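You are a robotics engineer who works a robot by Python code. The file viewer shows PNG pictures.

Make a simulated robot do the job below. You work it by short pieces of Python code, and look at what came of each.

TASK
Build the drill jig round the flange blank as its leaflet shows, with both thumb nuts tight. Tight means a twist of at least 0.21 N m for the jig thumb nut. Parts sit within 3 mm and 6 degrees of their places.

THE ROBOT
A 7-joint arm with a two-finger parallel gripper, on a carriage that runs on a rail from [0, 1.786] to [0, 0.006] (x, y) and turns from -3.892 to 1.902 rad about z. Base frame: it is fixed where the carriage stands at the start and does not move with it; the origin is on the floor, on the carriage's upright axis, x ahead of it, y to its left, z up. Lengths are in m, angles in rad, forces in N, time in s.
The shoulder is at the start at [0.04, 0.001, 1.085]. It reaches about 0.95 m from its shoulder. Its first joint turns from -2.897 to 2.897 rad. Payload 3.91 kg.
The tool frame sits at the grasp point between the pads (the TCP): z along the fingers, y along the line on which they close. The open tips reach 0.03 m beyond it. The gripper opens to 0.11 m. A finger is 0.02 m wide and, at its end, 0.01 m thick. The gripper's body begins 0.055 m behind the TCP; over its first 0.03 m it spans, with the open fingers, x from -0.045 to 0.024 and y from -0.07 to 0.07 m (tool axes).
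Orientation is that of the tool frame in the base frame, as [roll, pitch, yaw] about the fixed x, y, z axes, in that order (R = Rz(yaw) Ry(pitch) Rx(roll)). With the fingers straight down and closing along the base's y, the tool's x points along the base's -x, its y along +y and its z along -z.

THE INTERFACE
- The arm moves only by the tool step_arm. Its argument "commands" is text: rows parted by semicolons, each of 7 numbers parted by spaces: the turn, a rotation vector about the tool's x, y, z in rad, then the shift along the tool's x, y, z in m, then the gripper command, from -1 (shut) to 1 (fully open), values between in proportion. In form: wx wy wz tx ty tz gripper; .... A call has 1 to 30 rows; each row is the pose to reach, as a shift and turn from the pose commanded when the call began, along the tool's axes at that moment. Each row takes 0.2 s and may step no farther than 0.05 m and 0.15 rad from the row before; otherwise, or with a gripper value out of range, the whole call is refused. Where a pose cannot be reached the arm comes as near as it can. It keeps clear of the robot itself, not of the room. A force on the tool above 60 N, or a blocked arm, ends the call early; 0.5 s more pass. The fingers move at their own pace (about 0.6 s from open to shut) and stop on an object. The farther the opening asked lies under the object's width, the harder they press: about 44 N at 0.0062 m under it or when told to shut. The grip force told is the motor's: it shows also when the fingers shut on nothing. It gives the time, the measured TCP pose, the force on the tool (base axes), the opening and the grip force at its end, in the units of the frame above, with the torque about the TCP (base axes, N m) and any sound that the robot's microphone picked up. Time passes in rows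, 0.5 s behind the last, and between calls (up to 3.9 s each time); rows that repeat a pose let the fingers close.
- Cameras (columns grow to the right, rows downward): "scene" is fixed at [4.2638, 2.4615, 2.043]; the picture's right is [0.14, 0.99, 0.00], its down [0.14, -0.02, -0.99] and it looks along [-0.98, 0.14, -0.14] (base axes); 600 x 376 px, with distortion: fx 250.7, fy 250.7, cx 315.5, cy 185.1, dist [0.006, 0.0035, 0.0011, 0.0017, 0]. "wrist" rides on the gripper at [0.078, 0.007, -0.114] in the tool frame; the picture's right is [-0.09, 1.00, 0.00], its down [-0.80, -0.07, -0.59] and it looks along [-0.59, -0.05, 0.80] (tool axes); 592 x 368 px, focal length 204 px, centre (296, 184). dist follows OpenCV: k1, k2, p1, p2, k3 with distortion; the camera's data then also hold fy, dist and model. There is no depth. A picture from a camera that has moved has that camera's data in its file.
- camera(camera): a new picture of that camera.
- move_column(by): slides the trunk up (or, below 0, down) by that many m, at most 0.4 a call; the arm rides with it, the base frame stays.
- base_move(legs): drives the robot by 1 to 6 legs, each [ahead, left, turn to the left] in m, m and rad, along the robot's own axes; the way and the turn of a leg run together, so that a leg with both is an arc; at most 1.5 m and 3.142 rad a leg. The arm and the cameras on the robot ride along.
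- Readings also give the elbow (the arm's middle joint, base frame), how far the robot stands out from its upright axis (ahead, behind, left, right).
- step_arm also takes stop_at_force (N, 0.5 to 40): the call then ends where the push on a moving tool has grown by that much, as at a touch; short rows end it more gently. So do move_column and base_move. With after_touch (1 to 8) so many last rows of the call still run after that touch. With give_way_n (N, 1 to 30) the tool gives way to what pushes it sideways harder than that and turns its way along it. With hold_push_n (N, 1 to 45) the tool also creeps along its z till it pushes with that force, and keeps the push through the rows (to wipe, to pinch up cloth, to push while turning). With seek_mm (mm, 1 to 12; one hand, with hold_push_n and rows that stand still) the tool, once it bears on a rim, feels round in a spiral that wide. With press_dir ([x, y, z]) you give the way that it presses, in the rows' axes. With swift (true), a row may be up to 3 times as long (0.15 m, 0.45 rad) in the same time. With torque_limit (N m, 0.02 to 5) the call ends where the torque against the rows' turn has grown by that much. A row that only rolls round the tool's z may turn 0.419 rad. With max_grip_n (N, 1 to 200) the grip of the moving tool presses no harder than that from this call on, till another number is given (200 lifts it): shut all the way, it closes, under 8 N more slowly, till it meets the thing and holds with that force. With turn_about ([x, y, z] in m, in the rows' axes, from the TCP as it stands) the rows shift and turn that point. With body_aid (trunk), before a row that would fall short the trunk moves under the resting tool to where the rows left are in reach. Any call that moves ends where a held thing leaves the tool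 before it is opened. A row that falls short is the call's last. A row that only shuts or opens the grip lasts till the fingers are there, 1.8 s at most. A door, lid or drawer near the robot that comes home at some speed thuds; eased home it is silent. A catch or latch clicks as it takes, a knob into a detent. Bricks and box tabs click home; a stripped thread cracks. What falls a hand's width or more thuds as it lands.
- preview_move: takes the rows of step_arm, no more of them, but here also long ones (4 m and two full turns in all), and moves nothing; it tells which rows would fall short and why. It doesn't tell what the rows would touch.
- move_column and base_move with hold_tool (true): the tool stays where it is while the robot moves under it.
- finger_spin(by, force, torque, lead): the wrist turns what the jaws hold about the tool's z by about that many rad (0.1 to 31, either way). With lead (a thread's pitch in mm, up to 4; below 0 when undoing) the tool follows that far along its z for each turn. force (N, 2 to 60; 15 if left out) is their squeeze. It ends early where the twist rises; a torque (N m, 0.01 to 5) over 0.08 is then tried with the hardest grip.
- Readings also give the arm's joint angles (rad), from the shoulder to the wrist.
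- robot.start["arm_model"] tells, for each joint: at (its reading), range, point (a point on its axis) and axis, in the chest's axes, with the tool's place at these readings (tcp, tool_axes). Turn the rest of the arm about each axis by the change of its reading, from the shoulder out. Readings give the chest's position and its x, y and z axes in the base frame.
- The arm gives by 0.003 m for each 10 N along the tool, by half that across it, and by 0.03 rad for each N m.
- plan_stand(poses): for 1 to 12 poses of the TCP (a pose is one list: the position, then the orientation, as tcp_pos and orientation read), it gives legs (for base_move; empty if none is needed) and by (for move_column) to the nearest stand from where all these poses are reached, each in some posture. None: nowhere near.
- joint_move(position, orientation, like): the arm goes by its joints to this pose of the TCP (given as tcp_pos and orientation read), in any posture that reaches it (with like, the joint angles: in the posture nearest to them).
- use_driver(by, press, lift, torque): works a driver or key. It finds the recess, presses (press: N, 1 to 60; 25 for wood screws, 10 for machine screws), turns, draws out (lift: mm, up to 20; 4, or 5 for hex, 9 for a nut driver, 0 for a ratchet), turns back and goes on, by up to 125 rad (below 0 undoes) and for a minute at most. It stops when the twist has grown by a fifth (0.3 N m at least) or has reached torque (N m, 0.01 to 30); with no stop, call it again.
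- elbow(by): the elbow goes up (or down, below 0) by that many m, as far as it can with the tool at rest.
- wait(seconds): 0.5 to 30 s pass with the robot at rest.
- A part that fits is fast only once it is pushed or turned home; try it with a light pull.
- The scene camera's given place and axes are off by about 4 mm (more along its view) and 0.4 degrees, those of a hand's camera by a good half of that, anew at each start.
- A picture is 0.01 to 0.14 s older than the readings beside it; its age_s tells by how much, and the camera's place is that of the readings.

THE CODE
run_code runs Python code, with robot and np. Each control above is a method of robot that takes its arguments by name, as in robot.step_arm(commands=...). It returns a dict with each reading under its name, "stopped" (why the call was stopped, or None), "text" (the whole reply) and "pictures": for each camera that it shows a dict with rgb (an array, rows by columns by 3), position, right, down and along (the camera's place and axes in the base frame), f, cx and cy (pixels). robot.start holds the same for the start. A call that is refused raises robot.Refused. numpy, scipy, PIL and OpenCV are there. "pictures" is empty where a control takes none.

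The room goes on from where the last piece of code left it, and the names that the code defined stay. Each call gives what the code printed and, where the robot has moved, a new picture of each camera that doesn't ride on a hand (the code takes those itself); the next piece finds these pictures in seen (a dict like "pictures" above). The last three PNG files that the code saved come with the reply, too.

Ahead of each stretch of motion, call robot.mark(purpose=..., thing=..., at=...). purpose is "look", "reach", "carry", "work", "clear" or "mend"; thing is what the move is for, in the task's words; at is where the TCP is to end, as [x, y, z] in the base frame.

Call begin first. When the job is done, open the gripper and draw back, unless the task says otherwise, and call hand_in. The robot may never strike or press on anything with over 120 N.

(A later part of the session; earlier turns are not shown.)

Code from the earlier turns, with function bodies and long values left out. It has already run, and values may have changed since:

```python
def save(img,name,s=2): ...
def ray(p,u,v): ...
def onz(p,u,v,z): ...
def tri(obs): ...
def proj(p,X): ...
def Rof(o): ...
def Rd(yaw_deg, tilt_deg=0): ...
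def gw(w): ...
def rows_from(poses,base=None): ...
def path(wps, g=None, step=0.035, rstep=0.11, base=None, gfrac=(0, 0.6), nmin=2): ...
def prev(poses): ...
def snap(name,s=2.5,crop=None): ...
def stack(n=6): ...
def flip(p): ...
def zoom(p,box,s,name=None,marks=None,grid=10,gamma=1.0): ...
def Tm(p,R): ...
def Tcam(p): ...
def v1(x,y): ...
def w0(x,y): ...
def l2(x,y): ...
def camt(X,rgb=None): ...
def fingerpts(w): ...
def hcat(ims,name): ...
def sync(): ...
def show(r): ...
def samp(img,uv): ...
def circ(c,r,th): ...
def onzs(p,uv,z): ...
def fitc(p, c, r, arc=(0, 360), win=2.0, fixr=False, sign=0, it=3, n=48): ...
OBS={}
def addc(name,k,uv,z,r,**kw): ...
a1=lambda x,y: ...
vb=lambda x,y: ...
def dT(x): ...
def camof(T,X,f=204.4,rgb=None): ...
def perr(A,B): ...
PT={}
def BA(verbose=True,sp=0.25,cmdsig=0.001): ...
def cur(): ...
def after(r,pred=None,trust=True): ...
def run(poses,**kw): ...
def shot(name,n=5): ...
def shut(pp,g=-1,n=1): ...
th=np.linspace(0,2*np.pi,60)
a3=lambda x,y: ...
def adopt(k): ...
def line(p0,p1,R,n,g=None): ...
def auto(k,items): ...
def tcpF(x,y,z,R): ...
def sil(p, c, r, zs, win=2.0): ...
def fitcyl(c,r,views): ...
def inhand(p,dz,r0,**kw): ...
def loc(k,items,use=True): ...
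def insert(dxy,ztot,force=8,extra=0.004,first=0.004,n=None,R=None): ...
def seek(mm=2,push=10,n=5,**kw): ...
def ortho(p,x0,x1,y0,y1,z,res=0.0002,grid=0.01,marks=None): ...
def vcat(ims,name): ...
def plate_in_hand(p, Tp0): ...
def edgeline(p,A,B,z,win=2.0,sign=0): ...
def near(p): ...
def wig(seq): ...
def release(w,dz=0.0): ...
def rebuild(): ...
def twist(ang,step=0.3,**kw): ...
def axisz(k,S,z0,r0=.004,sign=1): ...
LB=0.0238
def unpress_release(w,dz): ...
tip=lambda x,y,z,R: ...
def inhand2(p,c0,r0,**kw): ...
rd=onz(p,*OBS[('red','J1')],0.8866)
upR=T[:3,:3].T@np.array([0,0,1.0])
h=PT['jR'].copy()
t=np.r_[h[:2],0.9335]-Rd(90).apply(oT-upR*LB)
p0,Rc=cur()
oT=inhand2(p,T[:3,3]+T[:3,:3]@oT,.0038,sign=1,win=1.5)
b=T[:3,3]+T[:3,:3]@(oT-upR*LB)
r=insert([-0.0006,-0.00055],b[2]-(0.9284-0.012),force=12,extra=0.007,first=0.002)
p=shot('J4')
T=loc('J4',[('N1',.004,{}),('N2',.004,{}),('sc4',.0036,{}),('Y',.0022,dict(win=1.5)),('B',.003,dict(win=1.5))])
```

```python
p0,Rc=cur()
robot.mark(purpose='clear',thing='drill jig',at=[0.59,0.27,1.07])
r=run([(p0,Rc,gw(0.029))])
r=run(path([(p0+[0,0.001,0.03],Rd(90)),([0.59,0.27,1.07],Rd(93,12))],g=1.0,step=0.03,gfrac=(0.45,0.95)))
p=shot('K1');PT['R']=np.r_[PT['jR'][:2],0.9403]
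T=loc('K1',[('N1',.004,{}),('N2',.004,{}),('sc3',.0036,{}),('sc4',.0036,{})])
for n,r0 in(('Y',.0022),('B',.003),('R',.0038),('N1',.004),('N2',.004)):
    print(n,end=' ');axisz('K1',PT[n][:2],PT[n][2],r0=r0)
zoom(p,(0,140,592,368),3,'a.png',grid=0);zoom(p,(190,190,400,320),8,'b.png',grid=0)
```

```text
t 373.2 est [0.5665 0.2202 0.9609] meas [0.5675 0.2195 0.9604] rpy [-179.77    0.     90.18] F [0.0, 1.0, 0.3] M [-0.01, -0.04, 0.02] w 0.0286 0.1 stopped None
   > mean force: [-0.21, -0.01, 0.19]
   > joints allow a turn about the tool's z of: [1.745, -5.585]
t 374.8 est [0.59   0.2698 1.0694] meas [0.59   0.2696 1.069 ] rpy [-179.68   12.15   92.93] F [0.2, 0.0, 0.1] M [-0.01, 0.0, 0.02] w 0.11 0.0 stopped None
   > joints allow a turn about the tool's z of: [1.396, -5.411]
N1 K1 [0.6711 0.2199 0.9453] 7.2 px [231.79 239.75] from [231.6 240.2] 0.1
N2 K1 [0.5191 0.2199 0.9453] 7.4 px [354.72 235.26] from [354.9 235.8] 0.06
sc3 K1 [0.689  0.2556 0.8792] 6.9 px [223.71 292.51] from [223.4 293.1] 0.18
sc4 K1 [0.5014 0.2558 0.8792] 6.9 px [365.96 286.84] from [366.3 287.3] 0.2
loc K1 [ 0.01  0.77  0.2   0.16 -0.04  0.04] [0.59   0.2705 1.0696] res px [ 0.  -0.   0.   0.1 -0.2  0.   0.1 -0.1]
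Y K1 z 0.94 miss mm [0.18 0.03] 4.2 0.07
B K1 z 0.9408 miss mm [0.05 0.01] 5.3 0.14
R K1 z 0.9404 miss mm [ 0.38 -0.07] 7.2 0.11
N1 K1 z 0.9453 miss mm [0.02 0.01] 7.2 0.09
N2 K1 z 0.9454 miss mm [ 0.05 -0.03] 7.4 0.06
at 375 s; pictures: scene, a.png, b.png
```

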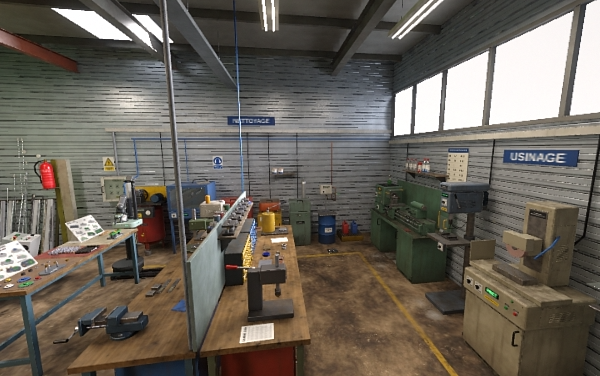

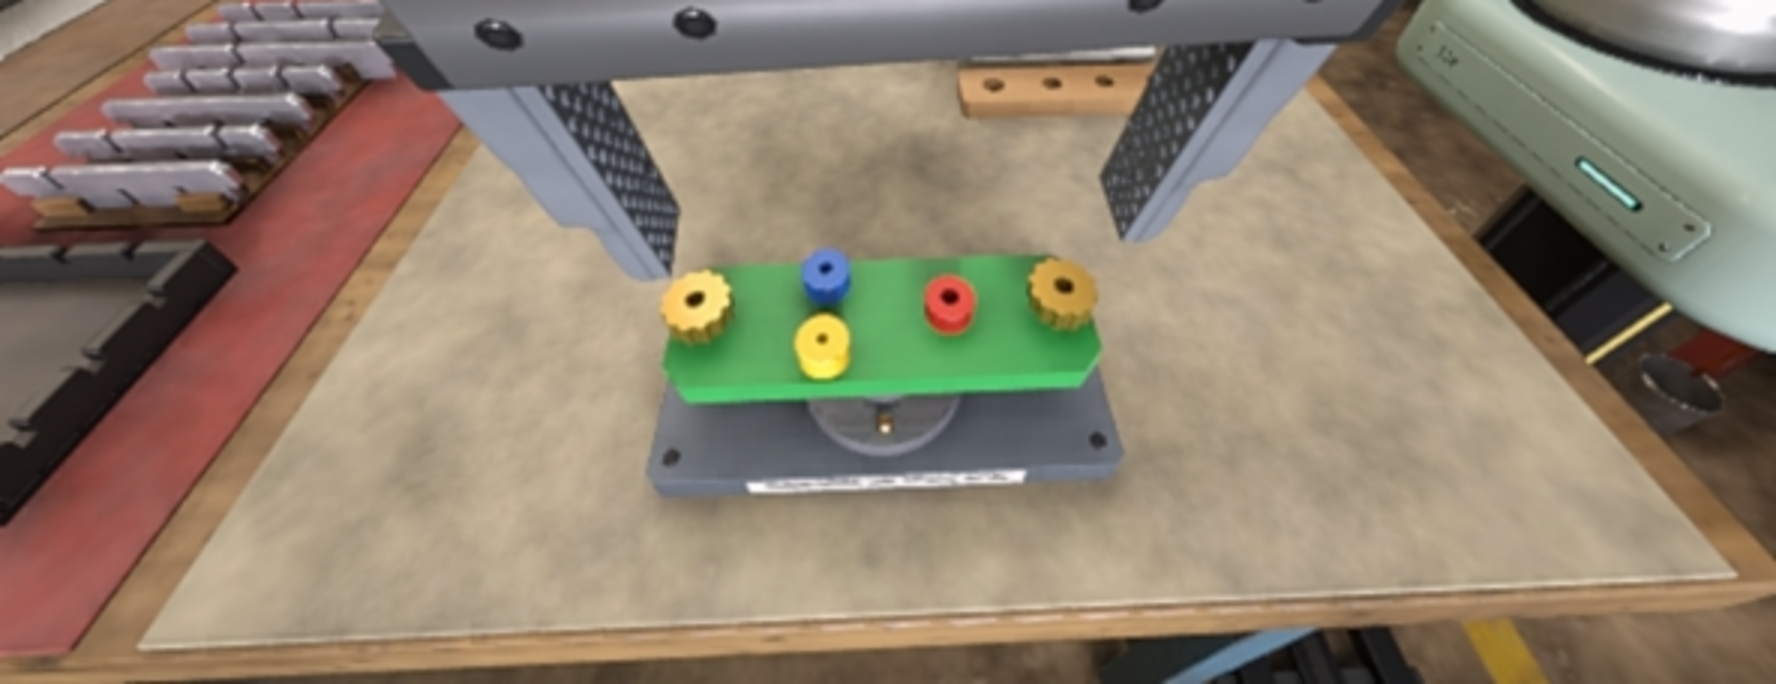

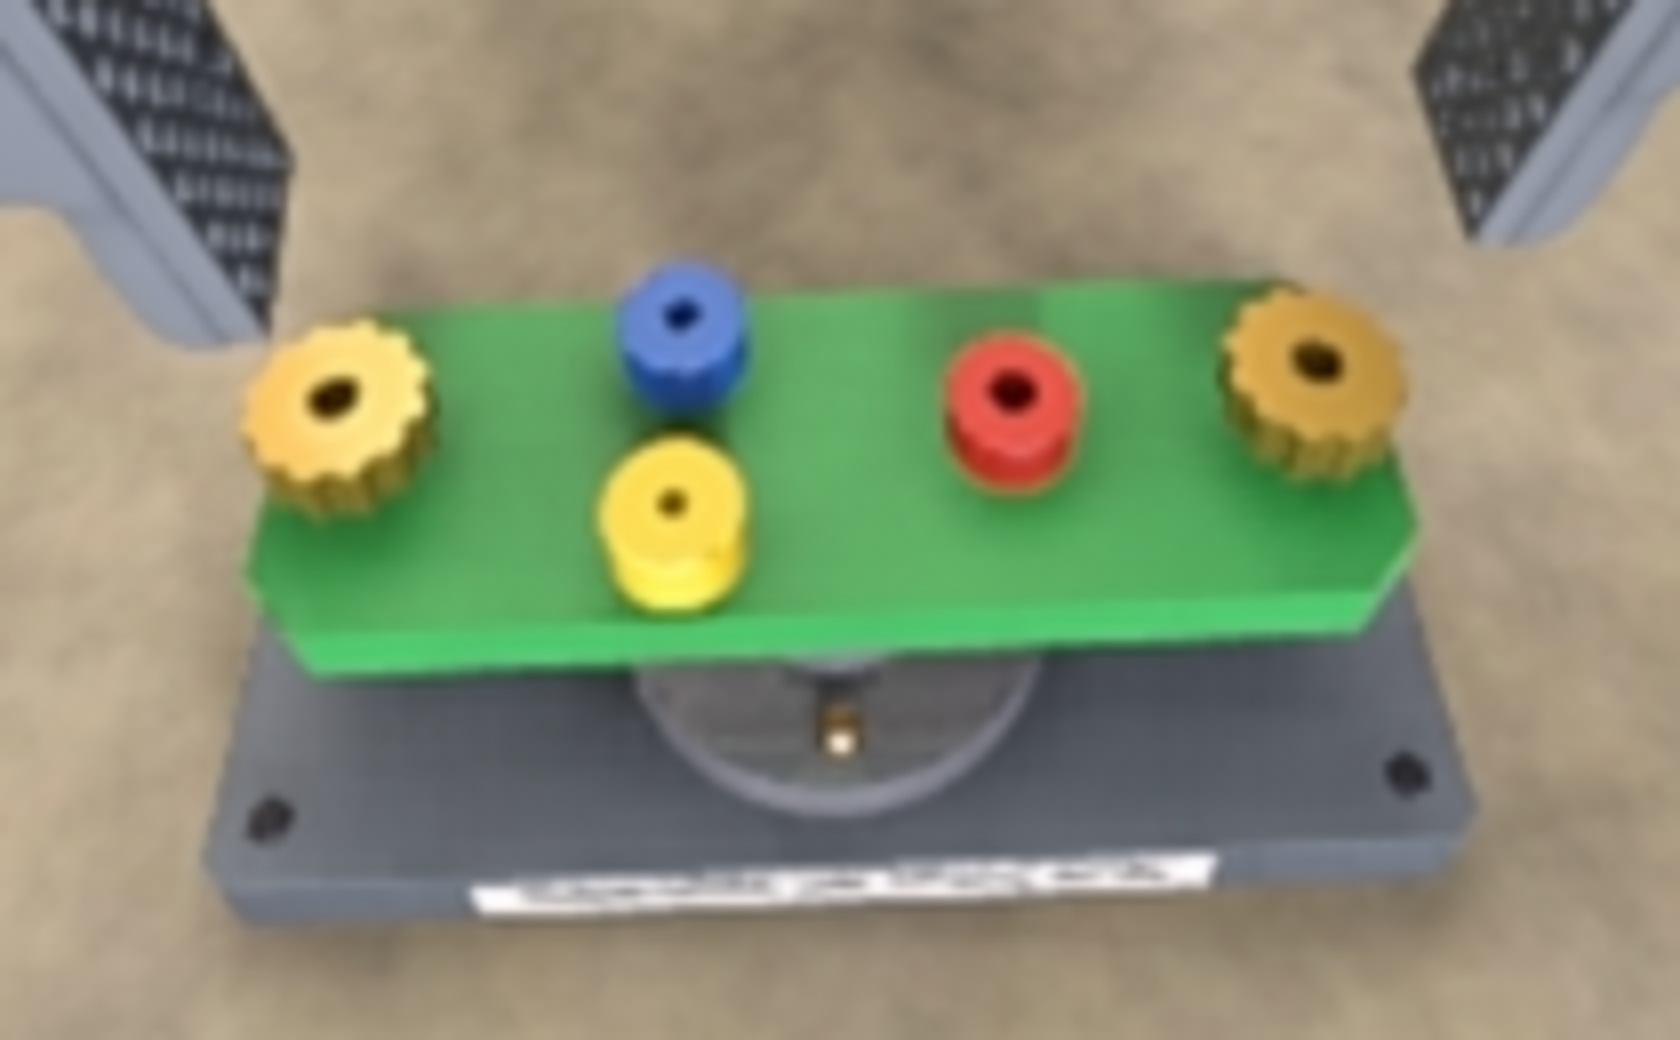

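Request:
hand_in()

```text
Handed in.
```

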